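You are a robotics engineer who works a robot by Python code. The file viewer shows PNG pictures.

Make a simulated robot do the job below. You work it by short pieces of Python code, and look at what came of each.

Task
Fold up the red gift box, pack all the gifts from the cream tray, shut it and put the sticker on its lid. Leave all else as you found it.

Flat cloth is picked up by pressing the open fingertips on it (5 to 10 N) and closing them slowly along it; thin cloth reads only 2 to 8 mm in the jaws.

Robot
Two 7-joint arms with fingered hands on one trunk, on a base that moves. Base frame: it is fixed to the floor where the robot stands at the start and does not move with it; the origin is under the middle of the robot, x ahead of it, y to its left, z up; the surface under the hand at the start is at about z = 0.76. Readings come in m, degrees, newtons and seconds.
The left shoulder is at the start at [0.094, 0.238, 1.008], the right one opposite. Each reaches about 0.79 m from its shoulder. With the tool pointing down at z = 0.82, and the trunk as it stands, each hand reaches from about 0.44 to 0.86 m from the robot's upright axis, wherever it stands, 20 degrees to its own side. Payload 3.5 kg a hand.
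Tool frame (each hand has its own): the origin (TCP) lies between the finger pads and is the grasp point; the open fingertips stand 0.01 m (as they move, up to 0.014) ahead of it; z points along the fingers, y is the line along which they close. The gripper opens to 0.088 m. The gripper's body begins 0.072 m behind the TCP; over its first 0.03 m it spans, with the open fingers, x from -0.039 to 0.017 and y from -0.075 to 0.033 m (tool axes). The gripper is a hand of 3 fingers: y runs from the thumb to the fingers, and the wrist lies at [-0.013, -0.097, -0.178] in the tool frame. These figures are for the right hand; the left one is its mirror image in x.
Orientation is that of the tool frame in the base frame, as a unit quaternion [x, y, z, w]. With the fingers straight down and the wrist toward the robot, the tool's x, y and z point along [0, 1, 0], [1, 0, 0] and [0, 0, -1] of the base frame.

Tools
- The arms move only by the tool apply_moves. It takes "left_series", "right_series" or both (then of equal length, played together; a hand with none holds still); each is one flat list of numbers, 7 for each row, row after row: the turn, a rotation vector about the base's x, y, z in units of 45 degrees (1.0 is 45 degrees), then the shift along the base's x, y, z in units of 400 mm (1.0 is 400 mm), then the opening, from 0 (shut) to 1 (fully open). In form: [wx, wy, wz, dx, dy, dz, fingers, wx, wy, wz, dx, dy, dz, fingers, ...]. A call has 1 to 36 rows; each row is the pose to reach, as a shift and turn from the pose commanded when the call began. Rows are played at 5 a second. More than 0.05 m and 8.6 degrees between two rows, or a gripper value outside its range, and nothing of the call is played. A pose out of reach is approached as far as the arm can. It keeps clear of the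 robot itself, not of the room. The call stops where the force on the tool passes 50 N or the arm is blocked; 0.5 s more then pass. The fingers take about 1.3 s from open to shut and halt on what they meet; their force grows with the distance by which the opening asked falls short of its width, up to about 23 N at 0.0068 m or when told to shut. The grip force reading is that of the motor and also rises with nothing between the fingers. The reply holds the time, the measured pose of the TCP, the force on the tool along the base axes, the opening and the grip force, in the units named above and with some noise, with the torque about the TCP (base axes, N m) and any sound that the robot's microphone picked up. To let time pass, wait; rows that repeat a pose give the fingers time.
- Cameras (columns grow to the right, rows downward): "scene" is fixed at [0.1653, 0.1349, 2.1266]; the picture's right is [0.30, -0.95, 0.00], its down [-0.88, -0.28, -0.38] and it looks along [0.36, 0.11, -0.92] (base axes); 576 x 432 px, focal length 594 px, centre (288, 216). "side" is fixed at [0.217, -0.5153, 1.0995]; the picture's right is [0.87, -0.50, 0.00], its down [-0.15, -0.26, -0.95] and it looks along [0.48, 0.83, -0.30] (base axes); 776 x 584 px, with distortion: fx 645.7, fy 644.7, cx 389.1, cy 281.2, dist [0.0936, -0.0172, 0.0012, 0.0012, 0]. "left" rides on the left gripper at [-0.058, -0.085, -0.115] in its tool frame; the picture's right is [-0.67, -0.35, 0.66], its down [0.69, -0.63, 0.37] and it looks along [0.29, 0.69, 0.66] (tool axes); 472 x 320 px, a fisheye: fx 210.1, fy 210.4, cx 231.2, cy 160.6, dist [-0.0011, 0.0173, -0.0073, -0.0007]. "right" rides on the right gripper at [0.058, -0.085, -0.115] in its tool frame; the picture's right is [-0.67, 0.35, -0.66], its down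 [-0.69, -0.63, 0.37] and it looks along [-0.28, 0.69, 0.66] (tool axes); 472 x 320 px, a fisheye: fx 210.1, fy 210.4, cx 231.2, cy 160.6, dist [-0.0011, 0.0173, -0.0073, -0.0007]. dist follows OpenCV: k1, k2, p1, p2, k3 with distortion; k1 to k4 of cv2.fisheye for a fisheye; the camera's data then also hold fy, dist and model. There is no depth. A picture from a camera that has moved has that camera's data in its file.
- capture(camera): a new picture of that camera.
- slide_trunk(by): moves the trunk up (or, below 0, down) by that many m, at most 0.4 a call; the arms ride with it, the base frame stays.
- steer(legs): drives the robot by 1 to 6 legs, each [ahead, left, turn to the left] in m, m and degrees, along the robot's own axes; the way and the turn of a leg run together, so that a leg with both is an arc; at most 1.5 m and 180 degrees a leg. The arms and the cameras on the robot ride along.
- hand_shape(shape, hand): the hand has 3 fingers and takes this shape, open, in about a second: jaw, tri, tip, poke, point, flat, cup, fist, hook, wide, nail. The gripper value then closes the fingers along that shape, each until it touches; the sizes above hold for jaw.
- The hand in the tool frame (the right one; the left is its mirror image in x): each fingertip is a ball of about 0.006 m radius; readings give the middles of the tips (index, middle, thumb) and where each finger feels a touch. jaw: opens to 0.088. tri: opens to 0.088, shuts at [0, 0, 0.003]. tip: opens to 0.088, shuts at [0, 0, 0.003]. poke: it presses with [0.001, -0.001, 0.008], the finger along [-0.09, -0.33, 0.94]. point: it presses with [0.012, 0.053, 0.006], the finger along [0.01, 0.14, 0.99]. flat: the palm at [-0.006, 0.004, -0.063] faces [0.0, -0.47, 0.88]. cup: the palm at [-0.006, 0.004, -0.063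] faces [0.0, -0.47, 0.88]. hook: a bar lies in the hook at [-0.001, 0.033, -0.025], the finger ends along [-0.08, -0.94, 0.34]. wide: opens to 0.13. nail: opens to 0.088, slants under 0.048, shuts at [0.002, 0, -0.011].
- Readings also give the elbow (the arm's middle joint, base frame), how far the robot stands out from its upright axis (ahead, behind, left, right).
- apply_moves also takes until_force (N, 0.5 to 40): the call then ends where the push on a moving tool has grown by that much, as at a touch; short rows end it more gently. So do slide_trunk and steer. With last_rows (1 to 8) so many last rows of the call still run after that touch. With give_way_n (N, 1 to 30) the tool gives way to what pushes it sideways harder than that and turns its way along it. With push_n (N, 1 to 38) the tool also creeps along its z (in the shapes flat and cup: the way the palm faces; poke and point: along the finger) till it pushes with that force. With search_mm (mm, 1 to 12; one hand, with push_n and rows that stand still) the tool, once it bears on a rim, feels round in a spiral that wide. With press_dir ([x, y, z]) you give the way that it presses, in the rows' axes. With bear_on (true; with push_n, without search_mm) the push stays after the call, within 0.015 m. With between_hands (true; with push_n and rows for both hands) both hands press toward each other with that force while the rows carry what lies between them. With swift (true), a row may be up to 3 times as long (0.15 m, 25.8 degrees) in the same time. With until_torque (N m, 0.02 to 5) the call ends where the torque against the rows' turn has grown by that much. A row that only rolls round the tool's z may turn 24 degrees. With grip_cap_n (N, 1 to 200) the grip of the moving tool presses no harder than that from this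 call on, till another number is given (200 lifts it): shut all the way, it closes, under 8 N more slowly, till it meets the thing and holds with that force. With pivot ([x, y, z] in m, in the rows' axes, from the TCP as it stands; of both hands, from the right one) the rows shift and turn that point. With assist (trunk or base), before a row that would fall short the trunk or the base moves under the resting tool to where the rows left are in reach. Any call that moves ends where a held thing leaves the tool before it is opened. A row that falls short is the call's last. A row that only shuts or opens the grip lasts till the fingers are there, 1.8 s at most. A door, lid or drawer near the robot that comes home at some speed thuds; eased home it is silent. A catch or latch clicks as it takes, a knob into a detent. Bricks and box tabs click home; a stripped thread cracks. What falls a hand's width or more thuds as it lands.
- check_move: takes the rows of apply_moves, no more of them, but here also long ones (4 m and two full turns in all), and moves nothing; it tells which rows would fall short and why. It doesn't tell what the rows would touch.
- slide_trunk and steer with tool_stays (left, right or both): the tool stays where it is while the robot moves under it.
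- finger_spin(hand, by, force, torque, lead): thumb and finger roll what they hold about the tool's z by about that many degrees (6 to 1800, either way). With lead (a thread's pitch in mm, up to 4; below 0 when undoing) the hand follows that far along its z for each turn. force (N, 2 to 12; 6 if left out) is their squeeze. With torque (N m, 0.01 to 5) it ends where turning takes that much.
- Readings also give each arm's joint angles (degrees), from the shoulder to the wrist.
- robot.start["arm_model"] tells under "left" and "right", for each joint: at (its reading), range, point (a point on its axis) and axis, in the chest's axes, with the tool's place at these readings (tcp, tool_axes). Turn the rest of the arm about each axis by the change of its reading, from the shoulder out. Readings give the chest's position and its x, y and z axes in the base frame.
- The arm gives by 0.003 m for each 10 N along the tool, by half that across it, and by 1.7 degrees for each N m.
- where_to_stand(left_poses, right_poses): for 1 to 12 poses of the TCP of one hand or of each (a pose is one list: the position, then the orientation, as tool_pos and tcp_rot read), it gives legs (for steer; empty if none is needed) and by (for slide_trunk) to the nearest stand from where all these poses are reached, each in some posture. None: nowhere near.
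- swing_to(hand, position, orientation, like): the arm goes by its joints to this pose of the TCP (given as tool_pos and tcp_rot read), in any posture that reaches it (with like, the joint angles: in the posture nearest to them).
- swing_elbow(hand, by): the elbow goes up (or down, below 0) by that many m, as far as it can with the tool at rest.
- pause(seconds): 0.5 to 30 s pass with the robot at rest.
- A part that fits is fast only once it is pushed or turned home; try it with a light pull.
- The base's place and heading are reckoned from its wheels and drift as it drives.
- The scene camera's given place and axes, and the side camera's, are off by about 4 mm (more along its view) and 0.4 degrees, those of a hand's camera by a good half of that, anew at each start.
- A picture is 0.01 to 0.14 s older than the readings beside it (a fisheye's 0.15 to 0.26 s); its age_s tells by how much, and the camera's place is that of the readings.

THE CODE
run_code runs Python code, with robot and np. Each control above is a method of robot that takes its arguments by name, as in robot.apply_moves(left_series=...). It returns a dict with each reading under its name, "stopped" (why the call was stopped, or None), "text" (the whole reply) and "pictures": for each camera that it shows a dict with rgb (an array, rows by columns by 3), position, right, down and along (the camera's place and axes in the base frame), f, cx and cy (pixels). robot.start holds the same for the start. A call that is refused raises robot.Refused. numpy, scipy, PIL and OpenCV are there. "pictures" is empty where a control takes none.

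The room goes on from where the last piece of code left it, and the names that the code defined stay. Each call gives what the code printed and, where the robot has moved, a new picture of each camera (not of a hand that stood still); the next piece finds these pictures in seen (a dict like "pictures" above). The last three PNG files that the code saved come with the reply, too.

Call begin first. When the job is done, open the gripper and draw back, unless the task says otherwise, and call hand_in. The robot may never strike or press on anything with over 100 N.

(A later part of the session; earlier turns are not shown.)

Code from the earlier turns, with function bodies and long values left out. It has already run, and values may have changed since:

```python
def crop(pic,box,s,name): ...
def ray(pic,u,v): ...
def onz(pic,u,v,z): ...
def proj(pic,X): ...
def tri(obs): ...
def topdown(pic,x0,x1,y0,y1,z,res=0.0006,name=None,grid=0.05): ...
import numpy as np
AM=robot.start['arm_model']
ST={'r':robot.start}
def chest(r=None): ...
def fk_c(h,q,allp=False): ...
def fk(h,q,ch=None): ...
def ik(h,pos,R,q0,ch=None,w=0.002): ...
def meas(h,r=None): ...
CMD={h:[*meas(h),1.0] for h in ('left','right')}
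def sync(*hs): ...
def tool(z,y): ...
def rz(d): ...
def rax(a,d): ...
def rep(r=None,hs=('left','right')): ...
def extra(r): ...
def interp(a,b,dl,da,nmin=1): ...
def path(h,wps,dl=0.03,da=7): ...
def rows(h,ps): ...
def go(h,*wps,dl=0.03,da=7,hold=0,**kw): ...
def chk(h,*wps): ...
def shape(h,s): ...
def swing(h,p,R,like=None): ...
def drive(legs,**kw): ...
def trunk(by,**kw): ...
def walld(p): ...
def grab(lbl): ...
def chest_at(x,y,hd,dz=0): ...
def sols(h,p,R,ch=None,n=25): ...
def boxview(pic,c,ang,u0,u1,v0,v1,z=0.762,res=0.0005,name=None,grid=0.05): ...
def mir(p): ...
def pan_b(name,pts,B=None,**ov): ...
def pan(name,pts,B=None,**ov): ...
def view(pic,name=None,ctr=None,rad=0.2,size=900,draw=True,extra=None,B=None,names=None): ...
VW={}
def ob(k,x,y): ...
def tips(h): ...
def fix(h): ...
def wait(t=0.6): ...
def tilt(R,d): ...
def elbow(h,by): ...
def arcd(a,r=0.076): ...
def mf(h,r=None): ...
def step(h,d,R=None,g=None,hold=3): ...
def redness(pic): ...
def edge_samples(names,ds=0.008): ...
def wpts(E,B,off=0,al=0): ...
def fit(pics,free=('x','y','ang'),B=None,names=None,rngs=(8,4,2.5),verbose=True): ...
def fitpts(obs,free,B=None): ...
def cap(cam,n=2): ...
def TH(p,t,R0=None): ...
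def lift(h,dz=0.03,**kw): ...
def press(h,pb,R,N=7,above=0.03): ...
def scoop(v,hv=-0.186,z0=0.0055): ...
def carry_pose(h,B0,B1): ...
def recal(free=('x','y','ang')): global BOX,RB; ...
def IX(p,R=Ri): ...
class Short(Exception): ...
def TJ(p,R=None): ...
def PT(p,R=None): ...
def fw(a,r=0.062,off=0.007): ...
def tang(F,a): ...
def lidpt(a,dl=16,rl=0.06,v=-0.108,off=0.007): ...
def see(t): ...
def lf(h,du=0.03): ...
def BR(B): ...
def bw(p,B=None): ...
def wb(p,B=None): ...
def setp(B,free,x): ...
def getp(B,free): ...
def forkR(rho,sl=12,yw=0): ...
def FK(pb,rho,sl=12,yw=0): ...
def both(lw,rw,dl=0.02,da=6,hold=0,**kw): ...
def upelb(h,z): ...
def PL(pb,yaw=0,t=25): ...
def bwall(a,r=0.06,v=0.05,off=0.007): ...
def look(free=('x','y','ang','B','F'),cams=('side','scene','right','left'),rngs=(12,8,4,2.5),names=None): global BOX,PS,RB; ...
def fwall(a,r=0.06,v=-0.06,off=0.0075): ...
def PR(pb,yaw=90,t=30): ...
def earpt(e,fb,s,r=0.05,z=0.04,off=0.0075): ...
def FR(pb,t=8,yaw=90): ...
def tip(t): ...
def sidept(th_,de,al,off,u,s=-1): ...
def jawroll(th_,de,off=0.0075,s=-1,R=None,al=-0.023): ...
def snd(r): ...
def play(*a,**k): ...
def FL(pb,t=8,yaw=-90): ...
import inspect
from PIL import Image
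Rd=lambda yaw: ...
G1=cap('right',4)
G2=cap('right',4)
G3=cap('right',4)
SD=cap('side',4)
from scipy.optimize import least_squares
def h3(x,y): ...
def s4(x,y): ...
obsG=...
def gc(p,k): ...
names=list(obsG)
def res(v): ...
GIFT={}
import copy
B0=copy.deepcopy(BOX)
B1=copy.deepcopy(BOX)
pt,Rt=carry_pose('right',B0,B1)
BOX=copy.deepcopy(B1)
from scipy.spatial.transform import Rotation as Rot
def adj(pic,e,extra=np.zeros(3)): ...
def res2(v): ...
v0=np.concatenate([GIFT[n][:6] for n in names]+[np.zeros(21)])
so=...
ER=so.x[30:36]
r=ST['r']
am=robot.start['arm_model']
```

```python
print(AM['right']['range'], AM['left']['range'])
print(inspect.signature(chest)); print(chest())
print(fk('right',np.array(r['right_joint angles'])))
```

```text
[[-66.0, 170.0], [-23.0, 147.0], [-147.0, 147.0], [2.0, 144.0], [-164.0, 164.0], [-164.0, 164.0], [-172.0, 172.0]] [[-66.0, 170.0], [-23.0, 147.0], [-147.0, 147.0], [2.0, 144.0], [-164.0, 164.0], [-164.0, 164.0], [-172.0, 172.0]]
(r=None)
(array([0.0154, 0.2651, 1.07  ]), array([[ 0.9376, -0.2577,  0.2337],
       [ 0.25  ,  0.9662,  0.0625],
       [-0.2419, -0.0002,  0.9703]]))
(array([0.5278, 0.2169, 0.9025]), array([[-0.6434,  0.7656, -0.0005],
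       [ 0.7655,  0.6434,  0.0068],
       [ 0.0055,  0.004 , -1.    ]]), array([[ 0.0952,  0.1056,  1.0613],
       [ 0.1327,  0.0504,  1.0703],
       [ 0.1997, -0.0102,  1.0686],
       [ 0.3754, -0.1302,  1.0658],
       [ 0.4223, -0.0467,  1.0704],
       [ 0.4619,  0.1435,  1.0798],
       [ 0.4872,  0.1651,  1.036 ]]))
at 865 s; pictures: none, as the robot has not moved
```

```python
from scipy.spatial.transform import Slerp
def chest_at(d=0,lat=0,dz=0,turn=0):
    c,A=chest(); x,y,hd=ST['r']['robot x, y, heading']
    o=np.array([x,y,0]); f=rz(hd)@np.array([d,lat,0])
    return (o+f+rz(turn)@(c-o)+np.array([0,0,dz]), rz(turn)@A)
def sim(h,wps,ch=None,q0=None,n=5,verbose=True):
    q=np.array(ST['r'][h+'_joint angles'] if q0 is None else q0,float)
    p0,R0,_=fk(h,q,ch); out=[]
    for p,R in wps:
        sl=Slerp([0,1],Rot.from_matrix([R0,R])); em=0
        for t in np.linspace(0,1,n+1)[1:]:
            q,e,ea=ik(h,p0+(np.array(p)-p0)*t,sl(t).as_matrix(),q,ch); em=max(em,e)
        p0,R0=np.array(p),R
        el=fk(h,q,ch)[2][3]
        out.append((q.copy(),em,el))
        if verbose: print('  ',np.round(q).astype(int),'err %.1f mm'%(em*1000),'elb',np.round(el,2))
    return out
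def gp(n,z): return np.array([GIFT[n][0],GIFT[n][1],z])
for d in (0.03,0.06):
    ch=chest_at(d); print('d',d)
    print(' DATES R'); sim('right',[(gp('DATES',0.86),Rd(71)),(gp('DATES',0.775),Rd(71)),(gp('DATES',0.88),Rd(71)),(bw([0.008,-0.035,0.115]),Rd(104.5)),(bw([0.008,-0.035,0.012]),Rd(104.5))],ch)
    print(' SWEETS R'); sim('right',[(gp('SWEETS',0.82),Rd(-8)),(gp('SWEETS',0.775),Rd(-8)),(gp('SWEETS',0.82),Rd(-8)),(np.array([0.55,0.2,0.88]),Rd(50)),(bw([0.008,0.035,0.115]),Rd(104.5)),(bw([0.008,0.035,0.012]),Rd(104.5))],ch)
    print(' SWEETS L'); sim('left',[(gp('SWEETS',0.86),Rd(-8)),(gp('SWEETS',0.775),Rd(-8)),(gp('SWEETS',0.88),Rd(-8)),(bw([0.008,0.035,0.115]),Rd(-75.5)),(bw([0.008,0.035,0.012]),Rd(-75.5))],ch)
```

```text
d 0.03
 DATES R
   [ 59 120 -72 120 155 -41 -60] err 0.0 mm elb [ 0.23 -0.21  1.18]
   [ 54 110 -78 116 152 -29 -71] err 0.0 mm elb [ 0.27 -0.22  1.14]
   [ 60 122 -70 121 157 -44 -57] err 0.0 mm elb [ 0.22 -0.21  1.19]
   [ 94  39 -70  64 137 -76 -31] err 0.0 mm elb [0.47 0.06 1.06]
   [ 85  33 -71  58 131 -69 -41] err 0.0 mm elb [0.46 0.07 1.  ]
 SWEETS R
   [  20   36    0  141   91 -161  119] err 6.1 mm elb [ 0.26 -0.09  0.82]
   [  10   24    0  141   51 -131   84] err 5.4 mm elb [ 0.19 -0.06  0.78]
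   [  20   36    0  141   91 -161  119] err 6.1 mm elb [ 0.26 -0.09  0.82]
   [  43   30    1  119   94 -130   48] err 1.6 mm elb [ 0.36 -0.02  0.85]
   [  79    5   -6   55   90 -117  -15] err 0.0 mm elb [0.41 0.19 0.96]
   [  73    2   -8   47   80 -101  -32] err 0.0 mm elb [0.4  0.18 0.92]
 SWEETS L
   [114 -11 -81  66  83 -89 111] err 0.0 mm elb [0.32 0.38 1.08]
   [106 -16 -89  60  74 -81 111] err 0.0 mm elb [0.31 0.37 1.03]
   [116 -10 -79  67  86 -91 111] err 0.0 mm elb [0.32 0.39 1.09]
   [ 86  34 -52  63 125 -88 -24] err 0.0 mm elb [0.31 0.65 1.02]
   [ 77  29 -52  56 118 -80 -36] err 0.0 mm elb [0.3  0.63 0.97]
d 0.06
 DATES R
   [ 67 125 -83 125 155 -40 -63] err 0.0 mm elb [ 0.23 -0.21  1.19]
   [ 64 114 -92 121 154 -27 -78] err 0.0 mm elb [ 0.28 -0.21  1.16]
   [ 67 127 -80 126 157 -44 -60] err 0.0 mm elb [ 0.22 -0.21  1.2 ]
   [ 95  45 -74  76 135 -69 -28] err 0.0 mm elb [0.49 0.04 1.07]
   [ 85  39 -76  70 129 -61 -37] err 0.0 mm elb [0.49 0.05 1.01]
 SWEETS R
   [  21   48   -3  141  108 -161  132] err 12.9 mm elb [ 0.3  -0.13  0.86]
   [  11   28    0  141   69 -146   98] err 12.6 mm elb [ 0.23 -0.07  0.79]
   [  21   48   -3  141  108 -161  132] err 12.9 mm elb [ 0.3  -0.13  0.86]
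   [  40   34    0  126   97 -131   52] err 9.1 mm elb [ 0.37 -0.03  0.85]
   [  74    5   -9   67   94 -122   -6] err 0.0 mm elb [0.43 0.18 0.93]
   [  65    2  -10   61   81 -107  -23] err 0.0 mm elb [0.41 0.18 0.89]
 SWEETS L
   [113 -12 -79  71  83 -96 117] err 0.0 mm elb [0.35 0.39 1.07]
   [104 -17 -88  65  73 -87 117] err 0.0 mm elb [0.34 0.38 1.03]
   [115 -11 -77  71  85 -97 117] err 0.0 mm elb [0.35 0.39 1.08]
   [ 82  38 -50  75 123 -87 -18] err 0.0 mm elb [0.32 0.68 1.01]
   [ 73  33 -51  69 114 -79 -29] err 0.0 mm elb [0.31 0.66 0.95]
at 865 s; pictures: none, as the robot has not moved
```

```python
drive([[0.03,0,0]]); sync('left','right'); rep()
def gpose(n,yaw,z,dx=0,dy=0):
    R=Rd(yaw); return np.array([GIFT[n][0],GIFT[n][1],z])+R@np.array([dx,dy,0]),R
p,R=gpose('DATES',71,0.86,dx=0.004,dy=0.002)
g=0.068/0.088
go('right',(p,R,g)); 
p[2]=0.80
go('right',(p,R,g),hold=2); fix('right'); rep(hs=['right']); print(tips('right'))
def gview(pic,name,ctr,rad=0.09,size=900,pts=None,gifts=None):
    import cv2
    c=np.array(proj(pic,np.array(ctr))).ravel()[:2]
    d=np.linalg.norm(np.array(ctr)-np.array(pic['position'])); rp=rad/d*pic['f']
    s=size/(2*rp); M=np.array([[s,0,size/2-s*c[0]],[0,s,size/2-s*c[1]]])
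    im=cv2.warpAffine(np.ascontiguousarray(pic['rgb']),M,(size,size),flags=cv2.INTER_CUBIC)
    T=lambda X: tuple(np.round(M@np.append(np.array(proj(pic,np.array(X))).ravel()[:2],1)).astype(int).tolist())
    for n in (gifts or []):
        cs=[gc(GIFT[n],k) for k in [(-1,-1,1),(1,-1,1),(1,1,1),(-1,1,1)]]
        for i in range(4):
            for t in np.linspace(0,1,9): cv2.circle(im,T(cs[i]*(1-t)+cs[(i+1)%4]*t),2,(0,255,255),-1)
    for X in (pts if pts is not None else []): cv2.circle(im,T(X),4,(0,0,255),-1)
    Image.fromarray(im).save(name); VW[name]=(pic,M)
VW={}
pr=cap('right',3); tp=tips('right')
gview(pr,'/tmp/a.png',[p[0],p[1],0.777],pts=list(tp)+[[t[0],t[1],0.777] for t in tp],gifts=['DATES','SWEETS','TEA'])
```

```text
[-0.0047, 0.2587, 15.0] [0.594, 0.259, 0.492, 0.537] None
L [0.4815, 0.48, 0.8891] F [0.1, 0.9, -0.2] op 0.0352 g 0.1 elb [0.21, 0.76, 1.02] q [75, 59, -51, 111, 100, -74, 25]
R [0.5598, 0.2262, 0.9006] F [-0.3, 0.0, -0.4] op 0.0725 g 0.0 elb [0.4, -0.12, 1.07] q [75, 74, -54, 120, 87, -76, 65]
R [0.4734, -0.0127, 0.8015] F [0.2, 0.1, 0.6] op 0.0678 g 0.1 elb [0.25, -0.21, 1.16] q [47, 114, -68, 119, 154, -32, -69]
  | right joints allow a turn about the tool's z of: [20.0, -230.0]
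[[ 0.4823  0.0262  0.7974]
 [ 0.4953  0.0225  0.799 ]
 [ 0.461  -0.0509  0.7992]]
at 871 s; pictures: scene, right, left, side, a.png
```

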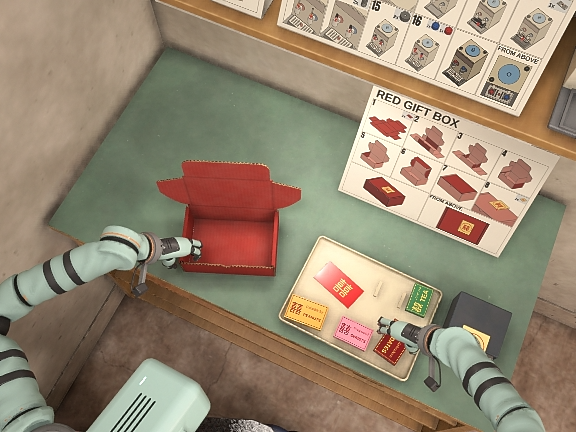

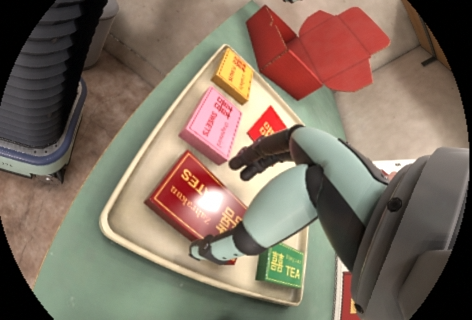

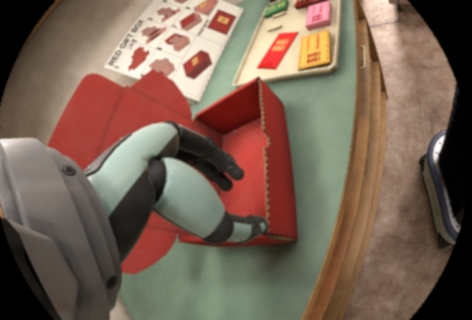

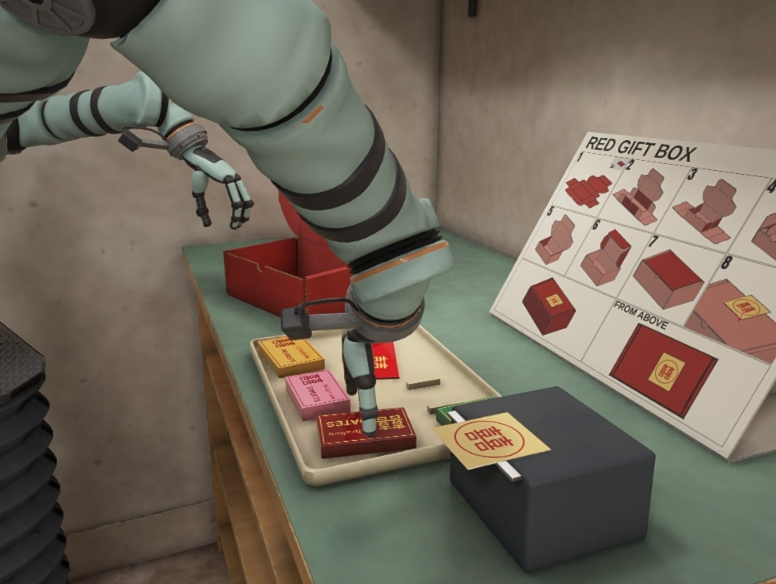

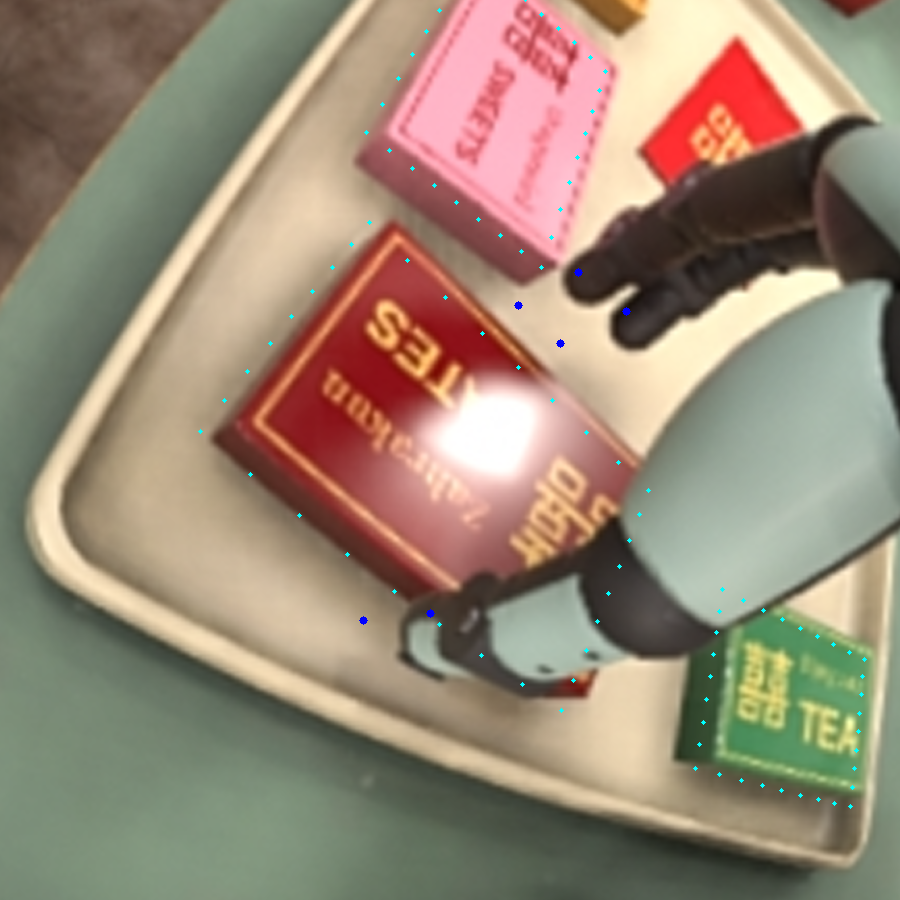

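```python
def gpt(name,x,y,z):
    pic,M=VW[name]; uv=np.linalg.solve(M[:,:2],np.array([x,y])-M[:,2]); return np.array(onz(pic,uv[0],uv[1],z))
for n,k,xy in [('DATES',(-1,1,1),(397,222)),('DATES',(-1,-1,1),(228,425)),('SWEETS',(-1,-1,1),(375,135)),('SWEETS',(1,-1,1),(563,247)),('TEA',(-1,-1,1),(718,762)),('TEA',(1,-1,1),(866,794))]:
    m=gc(GIFT[n],k); print(n,k,np.round((gpt('/tmp/a.png',*xy,m[2])-m)*1000,1))
for xy in [(130,610),(350,712),(560,780),(750,830),(120,370),(250,160)]:
    print(xy,gpt('/tmp/a.png',*xy,0.778))
import cv2
pl=cap('left',3)
B=fit([pl],('x','y','ang')); print(BOX['c'],BOX['ang'])
```

```text
DATES (-1, 1, 1) [6.  3.7 0. ]
DATES (-1, -1, 1) [4.4 3.  0. ]
SWEETS (-1, -1, 1) [2.2 0.7 0. ]
SWEETS (1, -1, 1) [5.4 8.9 0. ]
TEA (-1, -1, 1) [8.  1.9 0. ]
TEA (1, -1, 1) [8.7 3.7 0. ]
(130, 610) [ 0.4202 -0.062   0.778 ]
(350, 712) [ 0.4612 -0.0678  0.778 ]
(560, 780) [ 0.5095 -0.0732  0.778 ]
(750, 830) [ 0.572  -0.0818  0.778 ]
(120, 370) [ 0.4066 -0.0259  0.778 ]
(250, 160) [0.414  0.0242 0.778 ]
fit {'x': 582.8, 'y': 415.4, 'ang': 14.6} n [191] med 0.39
[0.5842 0.4146 0.761 ] 14.464582298816207
at 871 s; pictures: none, as the robot has not moved
```

```python
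p,R,g=CMD['right']; p=p.copy()
p[:2]+=np.array([0.001,0.0]); p[2]=0.7755
r=go('right',(p,R,g),dl=0.004,until_force=2.5); rep(hs=['right'])
if not r['stopped']:
    r=go('right',(p,R,0.0),hold=4,grip_cap_n=10); rep(hs=['right']); print(tips('right'))
```

```text
R [0.4741, -0.0112, 0.7744] F [0.2, 0.0, 0.2] op 0.0677 g 0.1 elb [0.26, -0.22, 1.15] q [45, 110, -69, 117, 152, -29, -72]
  | right_touch: [-, [-0.0058, 0.0413, 0.0108], -]
  | right joints allow a turn about the tool's z of: [10.0, -220.0]
R [0.4742, -0.0112, 0.7744] F [0.5, -0.3, 0.2] op 0.0531 g 9.9 elb [0.26, -0.22, 1.15] q [45, 110, -69, 117, 152, -29, -71]
  | left_mean force: [0.18, -0.05, 0.25]
  | right_mean force: [0.2, -0.01, 0.09]
  | right_touch: [[0.0048, 0.0297, 0.0039], [-0.0094, 0.0303, 0.0028], [-0.0006, -0.028, 0.0018]]
  | right joints allow a turn about the tool's z of: [10.0, -220.0]
[[ 0.4799  0.0226  0.7703]
 [ 0.4936  0.0181  0.7716]
 [ 0.4644 -0.0421  0.7719]]
at 875 s; pictures: scene, right, side
```

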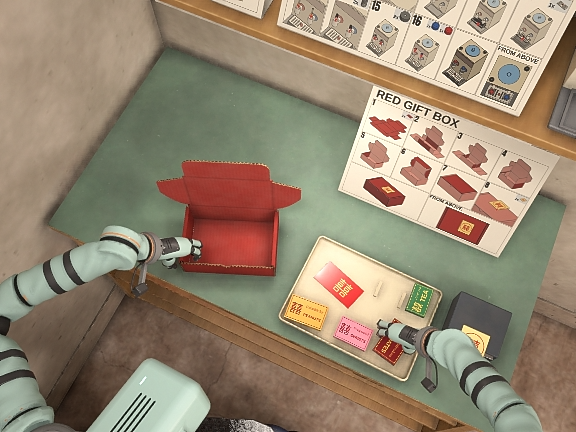

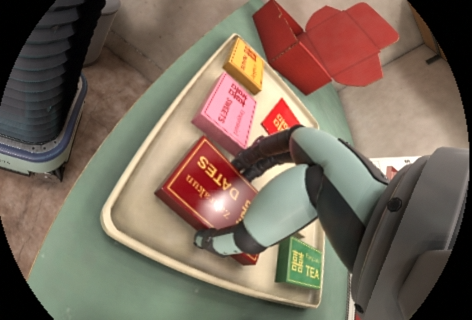

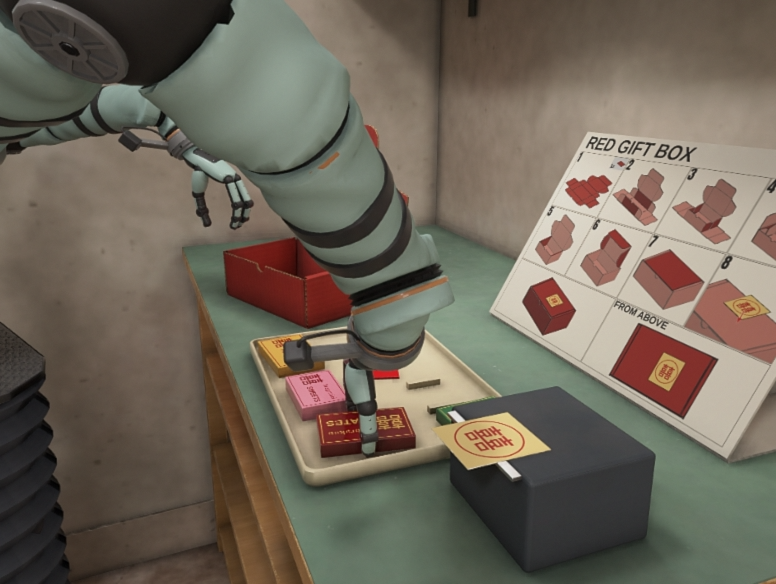

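```python
p,R,g=CMD['right']
go('right',(p+np.array([0,0,0.03]),R,0.0),dl=0.008,hold=3); rep(hs=['right'])
go('left',(np.array([0.47,0.56,0.90]),Rd(-40),0.4))
go('right',(p+np.array([0,0,0.10]),R,0.0),dl=0.025)
Rp=Rd(BOX['ang']+90)
pa=bw([0.004,-0.036,0.115])
print(chk('right',(bw([-0.01,-0.15,0.12]),Rp,0.0),(pa,Rp,0.0),(bw([0.004,-0.036,0.012]),Rp,0.0)))
go('right',(bw([-0.02,-0.20,0.12]),Rd(BOX['ang']+80),0.0),(pa,Rp,0.0),dl=0.025,da=5,hold=2); fix('right'); rep(hs=['right'])
look(('x','y','ang'))
```

```text
R [0.4741, -0.0119, 0.8049] F [0.0, 0.0, -0.3] op 0.0531 g 10.4 elb [0.25, -0.21, 1.17] q [46, 114, -67, 119, 154, -32, -68]
  | left_mean force: [-0.23, 0.42, -0.1]
  | right_mean force: [0.08, 0.27, -0.37]
  | right_touch: [[0.0062, 0.0306, 0.0042], [-0.0092, 0.0301, 0.0032], [0.0001, -0.0275, 0.0026]]
  | right joints allow a turn about the tool's z of: [20.0, -230.0]
every row is in reach
right fingertips at the last pose, as now bent (base frame): [[0.585, 0.412, 0.769], [0.598, 0.417, 0.77], [0.607, 0.351, 0.77]]
R [0.5983, 0.3814, 0.878] F [0.3, 0.3, -0.2] op 0.0533 g 9.8 elb [0.46, 0.06, 1.04] q [89, 39, -61, 67, 131, -81, -26]
  | right_touch: [[0.0052, 0.0297, 0.0043], [-0.0083, 0.03, 0.0023], [-0.0004, -0.0285, 0.003]]
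  | right joints allow a turn about the tool's z of: [180.0, -40.0]
fit {'x': 584.3, 'y': 414.3, 'ang': 14.4} n [192, 242, 71, 124] med 0.42
at 884 s; pictures: scene, right, left, side
```

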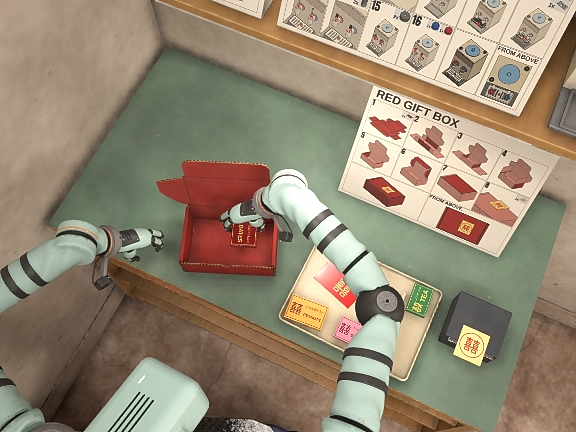

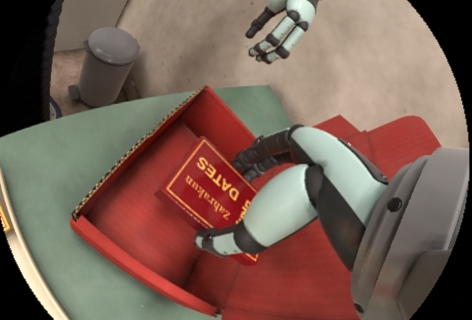

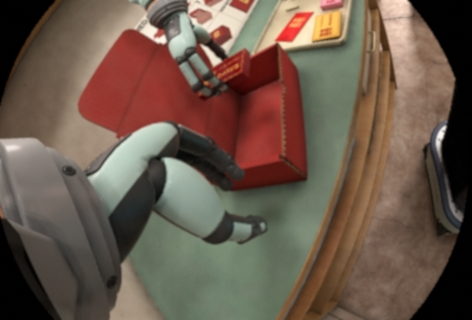

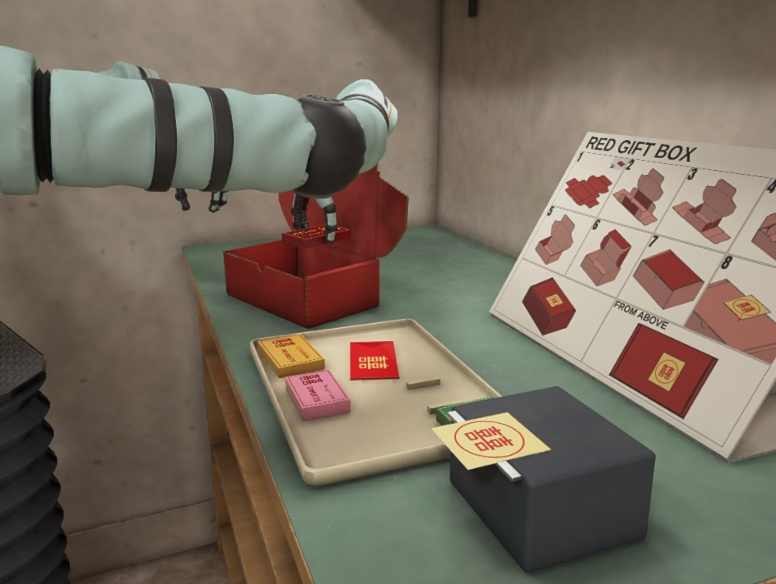

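```python
p,R,g=CMD['right']
r=go('right',(p-np.array([0,0,0.08]),R,0.0),dl=0.012,until_force=3); rep(hs=['right'])
if not r['stopped']:
    r=go('right',(np.array([p[0],p[1],0.768]),R,0.0),dl=0.002,until_force=2); rep(hs=['right'])
print(wb(meas('right')[0]))
```

```text
R [0.5987, 0.3789, 0.7946] F [-0.3, -0.1, 0.1] op 0.0523 g 9.8 elb [0.45, 0.06, 1.0] q [83, 35, -63, 62, 126, -74, -35]
  | right_touch: [[0.0053, 0.0295, 0.0024], [-0.0091, 0.03, 0.0045], [-0.0003, -0.0284, 0.0025]]
  | right joints allow a turn about the tool's z of: [180.0, -30.0]
STOPPED: stopped in row 13 (right hand): the force on the tool changed by as much as was asked; the commanded pose now lies on the row's line, as far along as the tool got
R [0.5981, 0.3799, 0.7728] F [0.2, -0.3, -0.5] op 0.0523 g 10.2 elb [0.45, 0.06, 0.99] q [81, 34, -63, 60, 124, -73, -37]
  | right_touch: [[0.005, 0.0289, 0.0033], [-0.0094, 0.0305, 0.0037], [0.0003, -0.0289, 0.0035]]
  | right joints allow a turn about the tool's z of: [180.0, -30.0]
  | stopped in row 13 (right hand): the force on the tool changed by as much as was asked; the commanded pose now lies on the row's line, as far along as the tool got
[ 0.0048 -0.0368  0.0118]
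at 890 s; pictures: scene, right, side
```

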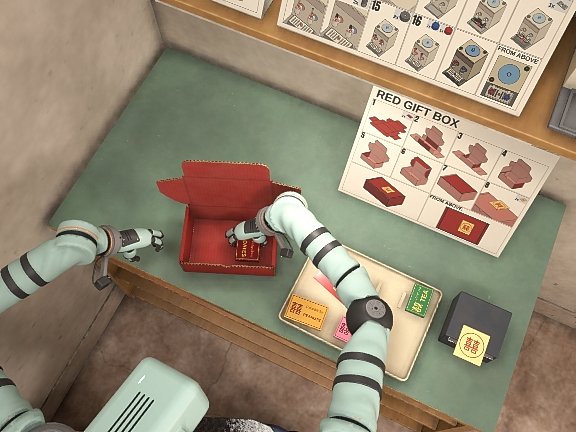

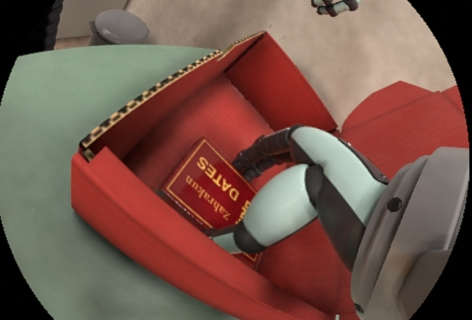

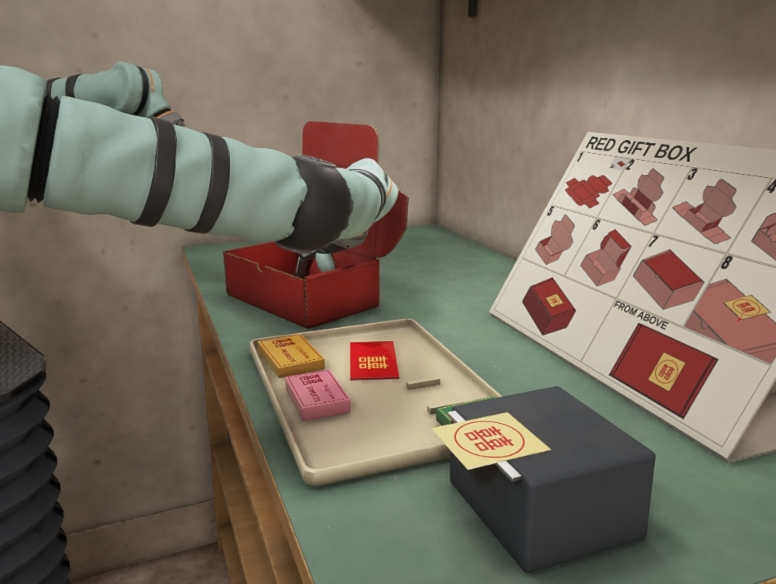

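```python
sync('right'); p,R,g=CMD['right']
go('right',(p+np.array([0,0,0.001]),R,0.76),hold=3); rep(hs=['right'])
go('right',(p+np.array([0,0,0.10]),R,0.76),dl=0.02)
go('right',(bw([-0.02,-0.20,0.12]),Rd(BOX['ang']+80),0.5))
for n in GIFT: GIFT[n][0]+=0.002; GIFT[n][1]+=0.0015
p,R=gpose('TEA',83.3,0.86)
go('right',(p,R,0.15)); p[2]=0.805
go('right',(p,R,0.15),hold=2); fix('right'); rep(hs=['right'])
pr=cap('right',3); tp=tips('right')
gview(pr,'/tmp/a.png',[p[0],p[1],0.777],pts=list(tp)+[[t[0],t[1],0.777] for t in tp],gifts=['SWEETS','TEA'])
```

```text
R [0.5981, 0.3784, 0.7745] F [-0.2, -0.4, 0.8] op 0.066 g 0.1 elb [0.45, 0.07, 0.99] q [81, 34, -62, 60, 125, -73, -37]
  | left_mean force: [0.01, -0.14, -0.03]
  | right_mean force: [-0.22, -0.02, -0.11]
  | right joints allow a turn about the tool's z of: [180.0, -30.0]
R [0.5891, -0.0473, 0.8068] F [-0.3, -0.3, 0.0] op 0.0121 g 0.0 elb [0.32, -0.2, 1.07] q [46, 91, -48, 82, 154, -72, -61]
  | right joints allow a turn about the tool's z of: [40.0, -60.0]
at 899 s; pictures: scene, right, side, a.png
```

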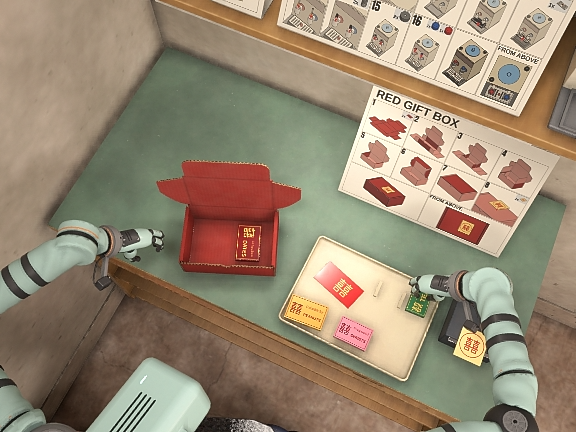

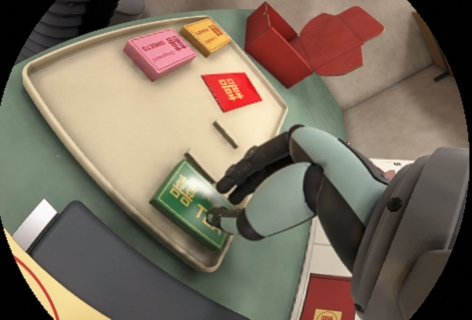

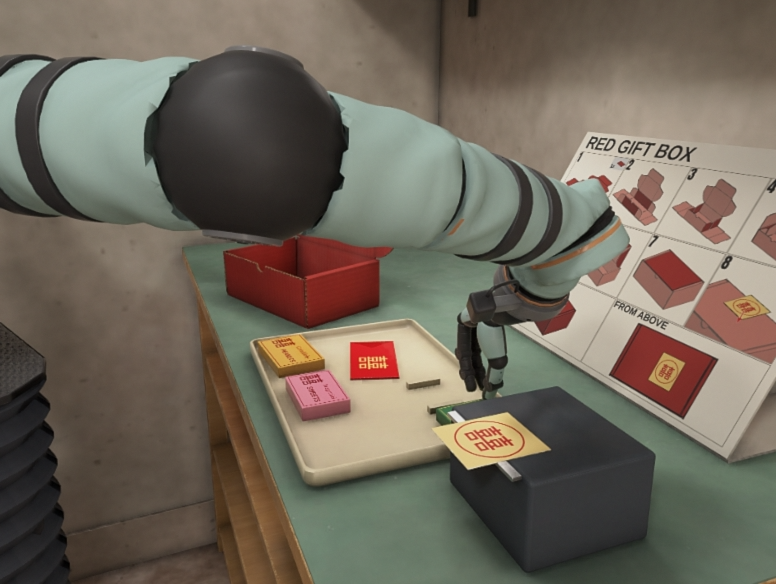

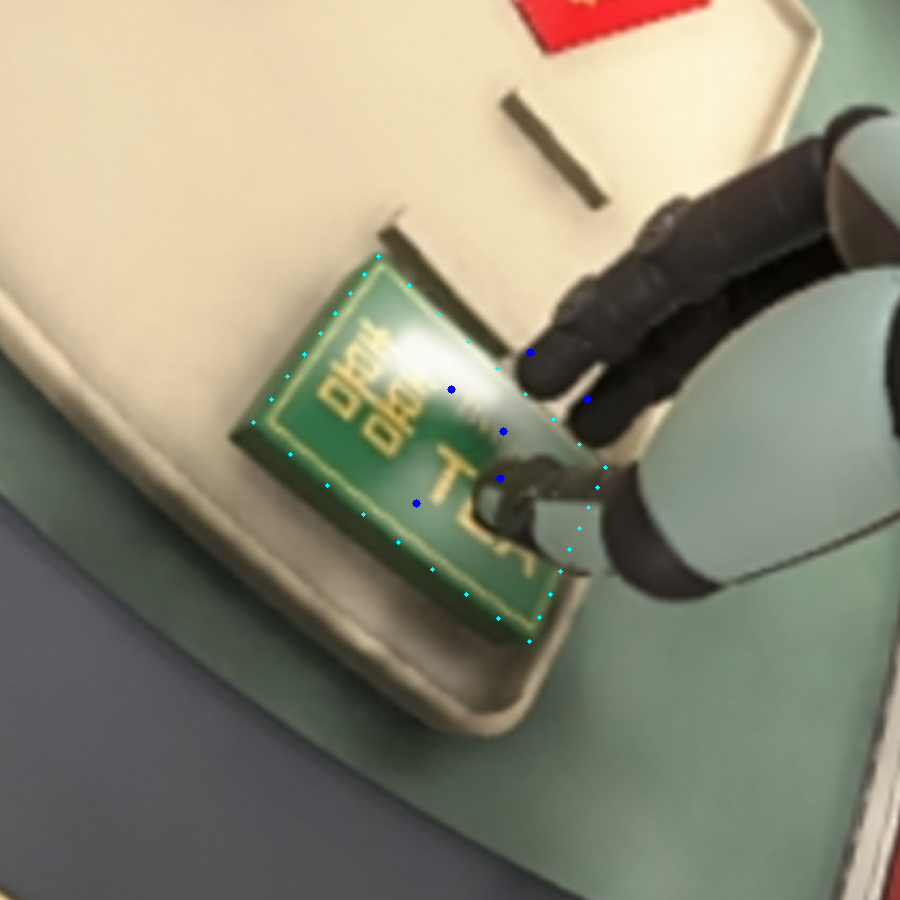

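```python
p,R,g=CMD['right']
r=go('right',(np.array([p[0],p[1],0.78]),R,g),dl=0.002,until_force=2); rep(hs=['right']); print(tips('right'))
sync('right'); p,R,_=CMD['right']; CMD['right'][2]=0.15
r=go('right',(p,R,0.15),hold=4,push_n=3); rep(hs=['right'])
sync('right'); p,R,_=CMD['right']; CMD['right'][2]=0.15
d=rz(-6.7)@np.array([-0.02,0,0])
r=go('right',(p+d,R,0.15),dl=0.003,hold=2,push_n=3); rep(hs=['right'])
pr=cap('right',3); tp=tips('right')
gview(pr,'/tmp/a.png',[p[0],p[1],0.777],pts=list(tp),gifts=['SWEETS','TEA'])
```

```text
STOPPED: stopped in row 12 (right hand): the force on the tool changed by as much as was asked; the commanded pose now lies on the row's line, as far along as the tool got
R [0.5883, -0.0491, 0.7895] F [0.2, -0.3, 0.0] op 0.0124 g 0.1 elb [0.32, -0.2, 1.06] q [44, 90, -48, 81, 153, -71, -63]
  | right joints allow a turn about the tool's z of: [40.0, -70.0]
  | stopped in row 12 (right hand): the force on the tool changed by as much as was asked; the commanded pose now lies on the row's line, as far along as the tool got
[[ 0.5853 -0.0368  0.7869]
 [ 0.5986 -0.0377  0.7862]
 [ 0.5868 -0.0624  0.7866]]
R [0.5885, -0.0494, 0.7893] F [-0.4, 0.2, 1.9] op 0.0131 g 0.1 elb [0.32, -0.2, 1.06] q [44, 90, -48, 80, 153, -71, -63]
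  | left_mean force: [0.0, 0.07, -0.04]
  | right_mean force: [0.08, 0.05, 2.81]
  | right_touch: [[0.0081, 0.0128, 0.0097], -, [0.0027, -0.0163, 0.0092]]
  | right joints allow a turn about the tool's z of: [40.0, -190.0]
R [0.5688, -0.0477, 0.7877] F [-0.2, 0.5, 3.9] op 0.0154 g 5.3 elb [0.3, -0.21, 1.07] q [40, 93, -47, 86, 154, -67, -64]
  | left_mean force: [0.08, 0.11, 0.04]
  | right_mean force: [0.63, -0.17, 3.03]
  | right_touch: [[0.009, 0.0132, 0.0098], -, [0.0042, -0.0158, 0.0099]]
  | right joints allow a turn about the tool's z of: [40.0, -200.0]
at 906 s; pictures: scene, right, side, a.png
```

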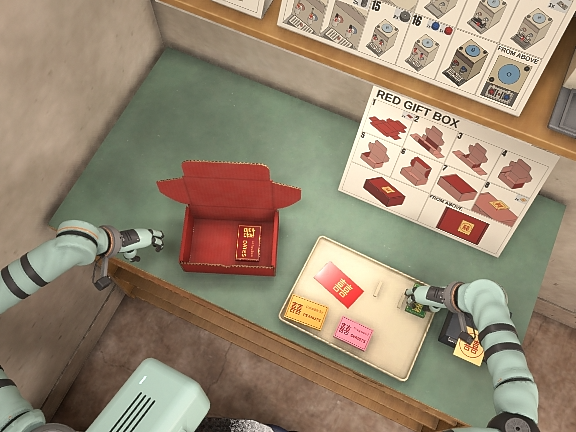

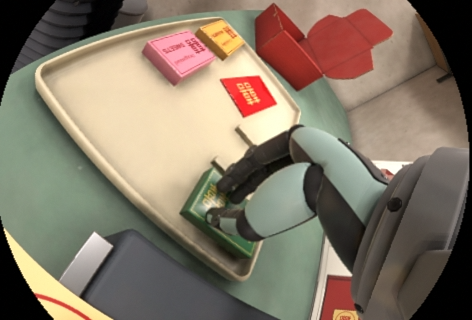

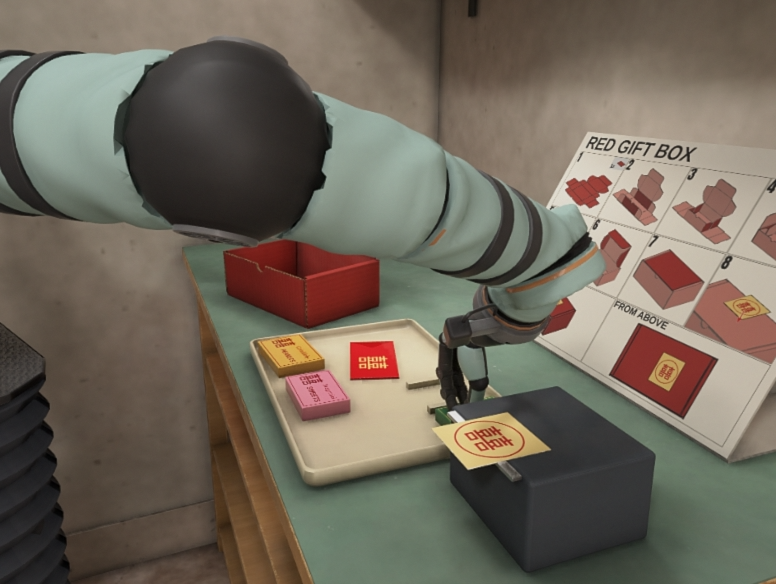

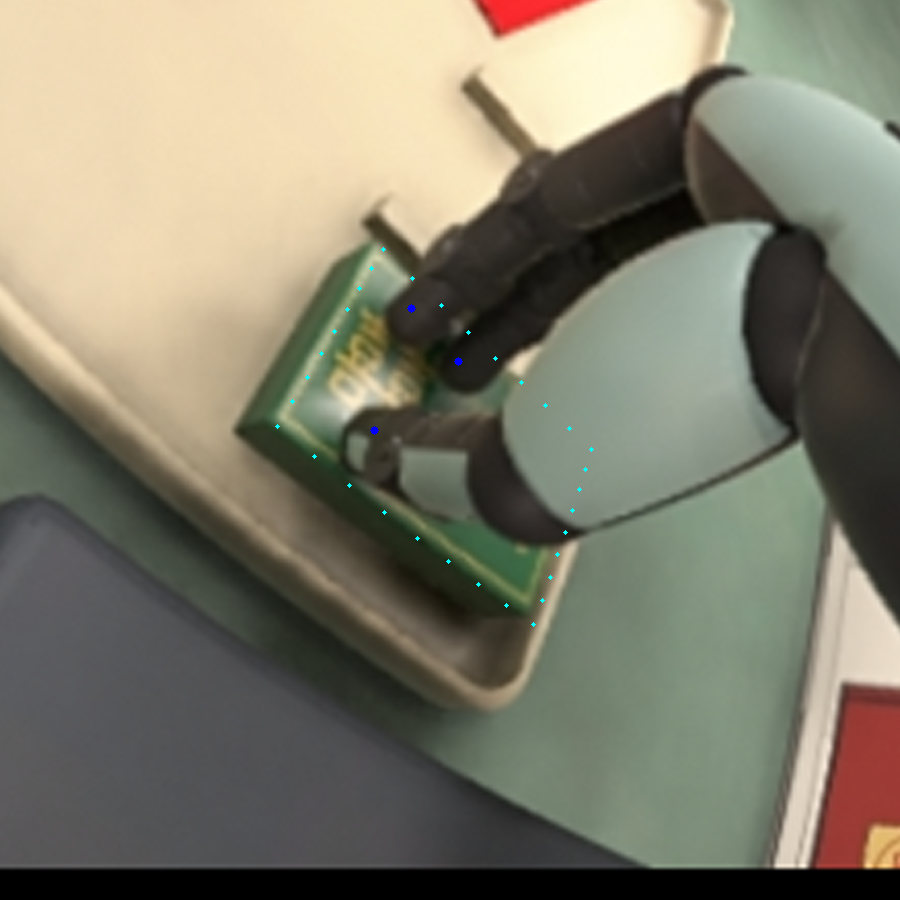

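```python
sync('right'); p,R,_=CMD['right']
go('right',(p+np.array([0,0,0.08]),R,0.15),dl=0.015)
go('right',(np.array([0.55,-0.03,0.88]),Rd(10),0.15))
shape('right','point'); sync('right'); rep(hs=['right'])
TP=np.array([0.011,0.053,-0.0005])
def pointpose(tip,yaw,t,h='right'):
    R=tilt(Rd(yaw),t); off=TP*np.array([1 if h=='right' else -1,1,1]); return np.array(tip)-R@off,R
for t in (-30,-40):
    pp,RR=pointpose([0.595,-0.047,0.786],0,t)
    print(t,pp,RR[:,2]); 
    # lowest other parts
    for q in ([0,-0.044,-0.02],[0,-0.044,-0.05],[0,-0.075,-0.072],[0.058,-0.085,-0.115],[-0.013,-0.097,-0.178]): print('   ',q,pp+RR@np.array(q))
print(ST['r']['right_fingertips'])
```

```text
R [0.5503, -0.0301, 0.8808] F [0.3, 0.4, 0.6] op 0.0 g 0.0 elb [0.24, -0.2, 1.2] q [32, 121, -38, 125, 80, -36, 66]
-30 [ 0.5494 -0.058   0.7591] [ 0.5    0.    -0.866]
    [0, -0.044, -0.02] [ 0.5012 -0.058   0.7544]
    [0, -0.044, -0.05] [ 0.4862 -0.058   0.7804]
    [0, -0.075, -0.072] [ 0.4484 -0.058   0.7839]
    [0.058, -0.085, -0.115] [0.4182 0.     0.8162]
    [-0.013, -0.097, -0.178] [ 0.3763 -0.071   0.8647]
-40 [ 0.5547 -0.058   0.7515] [ 0.6428  0.     -0.766 ]
    [0, -0.044, -0.02] [ 0.5082 -0.058   0.7386]
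    [0, -0.044, -0.05] [ 0.4889 -0.058   0.7616]
    [0, -0.075, -0.072] [ 0.451  -0.058   0.7585]
    [0.058, -0.085, -0.115] [0.4157 0.     0.785 ]
    [-0.013, -0.097, -0.178] [ 0.366  -0.071   0.8256]
[[0.0117, 0.0563, -0.0021], [-0.0079, -0.006, -0.046], [0.0146, 0.0278, -0.0225]]
at 911 s; pictures: scene, right, side
```

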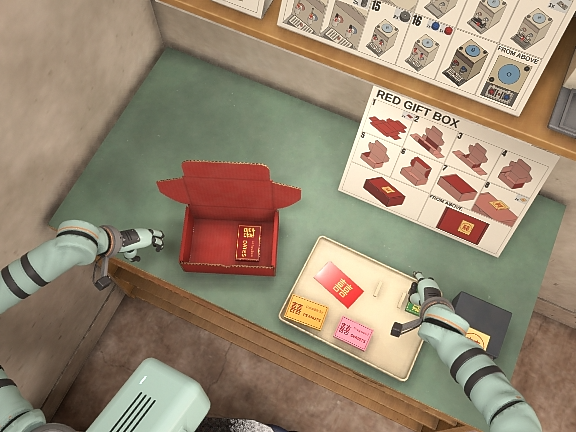

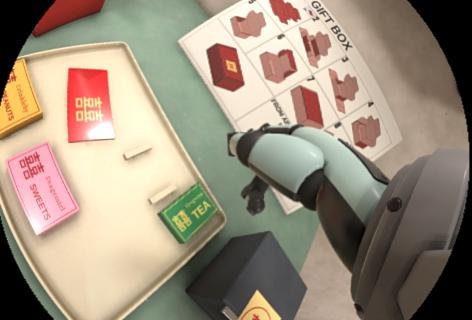

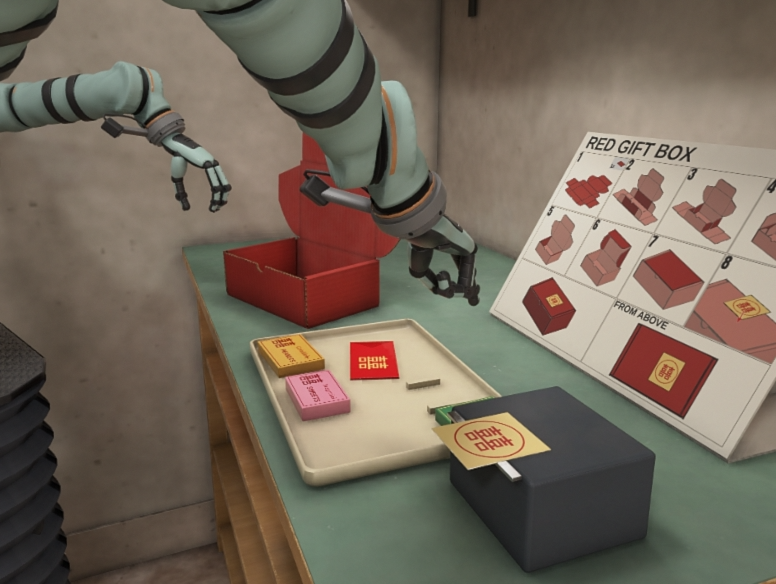

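```python
go('right',(np.array([0.52,-0.03,0.86]),Rd(0),0.0))
shape('right','flat'); sync('right'); print(ST['r']['right_fingertips'], CMD['right'][2])
ft=np.array(ST['r']['right_fingertips']); TF=(ft[0]+ft[1])/2
pr=cap('right',3)
gview(pr,'/tmp/a.png',[0.57,-0.045,0.777],gifts=['TEA'])
R=tilt(Rd(-7),5)
print([ (R@t)[2] for t in ft])
p=np.array([0.592,-0.047,0.81])-R@TF
print(p, chk('right',(p,R,CMD['right'][2]),(p+np.array([-0.06,0.01,-0.025]),R,CMD['right'][2])))
```

```text
[[0.0094, 0.0793, -0.0194], [-0.0085, 0.082, -0.0082], [0.0359, 0.0468, -0.0397]] 1.0
[np.float64(0.012414726743090573), np.float64(0.001022025619044344), np.float64(0.03547004075365189)]
[ 0.511  -0.0375  0.8033] every row is in reach
right fingertips at the last pose, as now bent (base frame): [[0.531, -0.028, 0.791], [0.531, -0.047, 0.781], [0.504, 0.002, 0.815]]
at 913 s; pictures: scene, right, side, a.png
```

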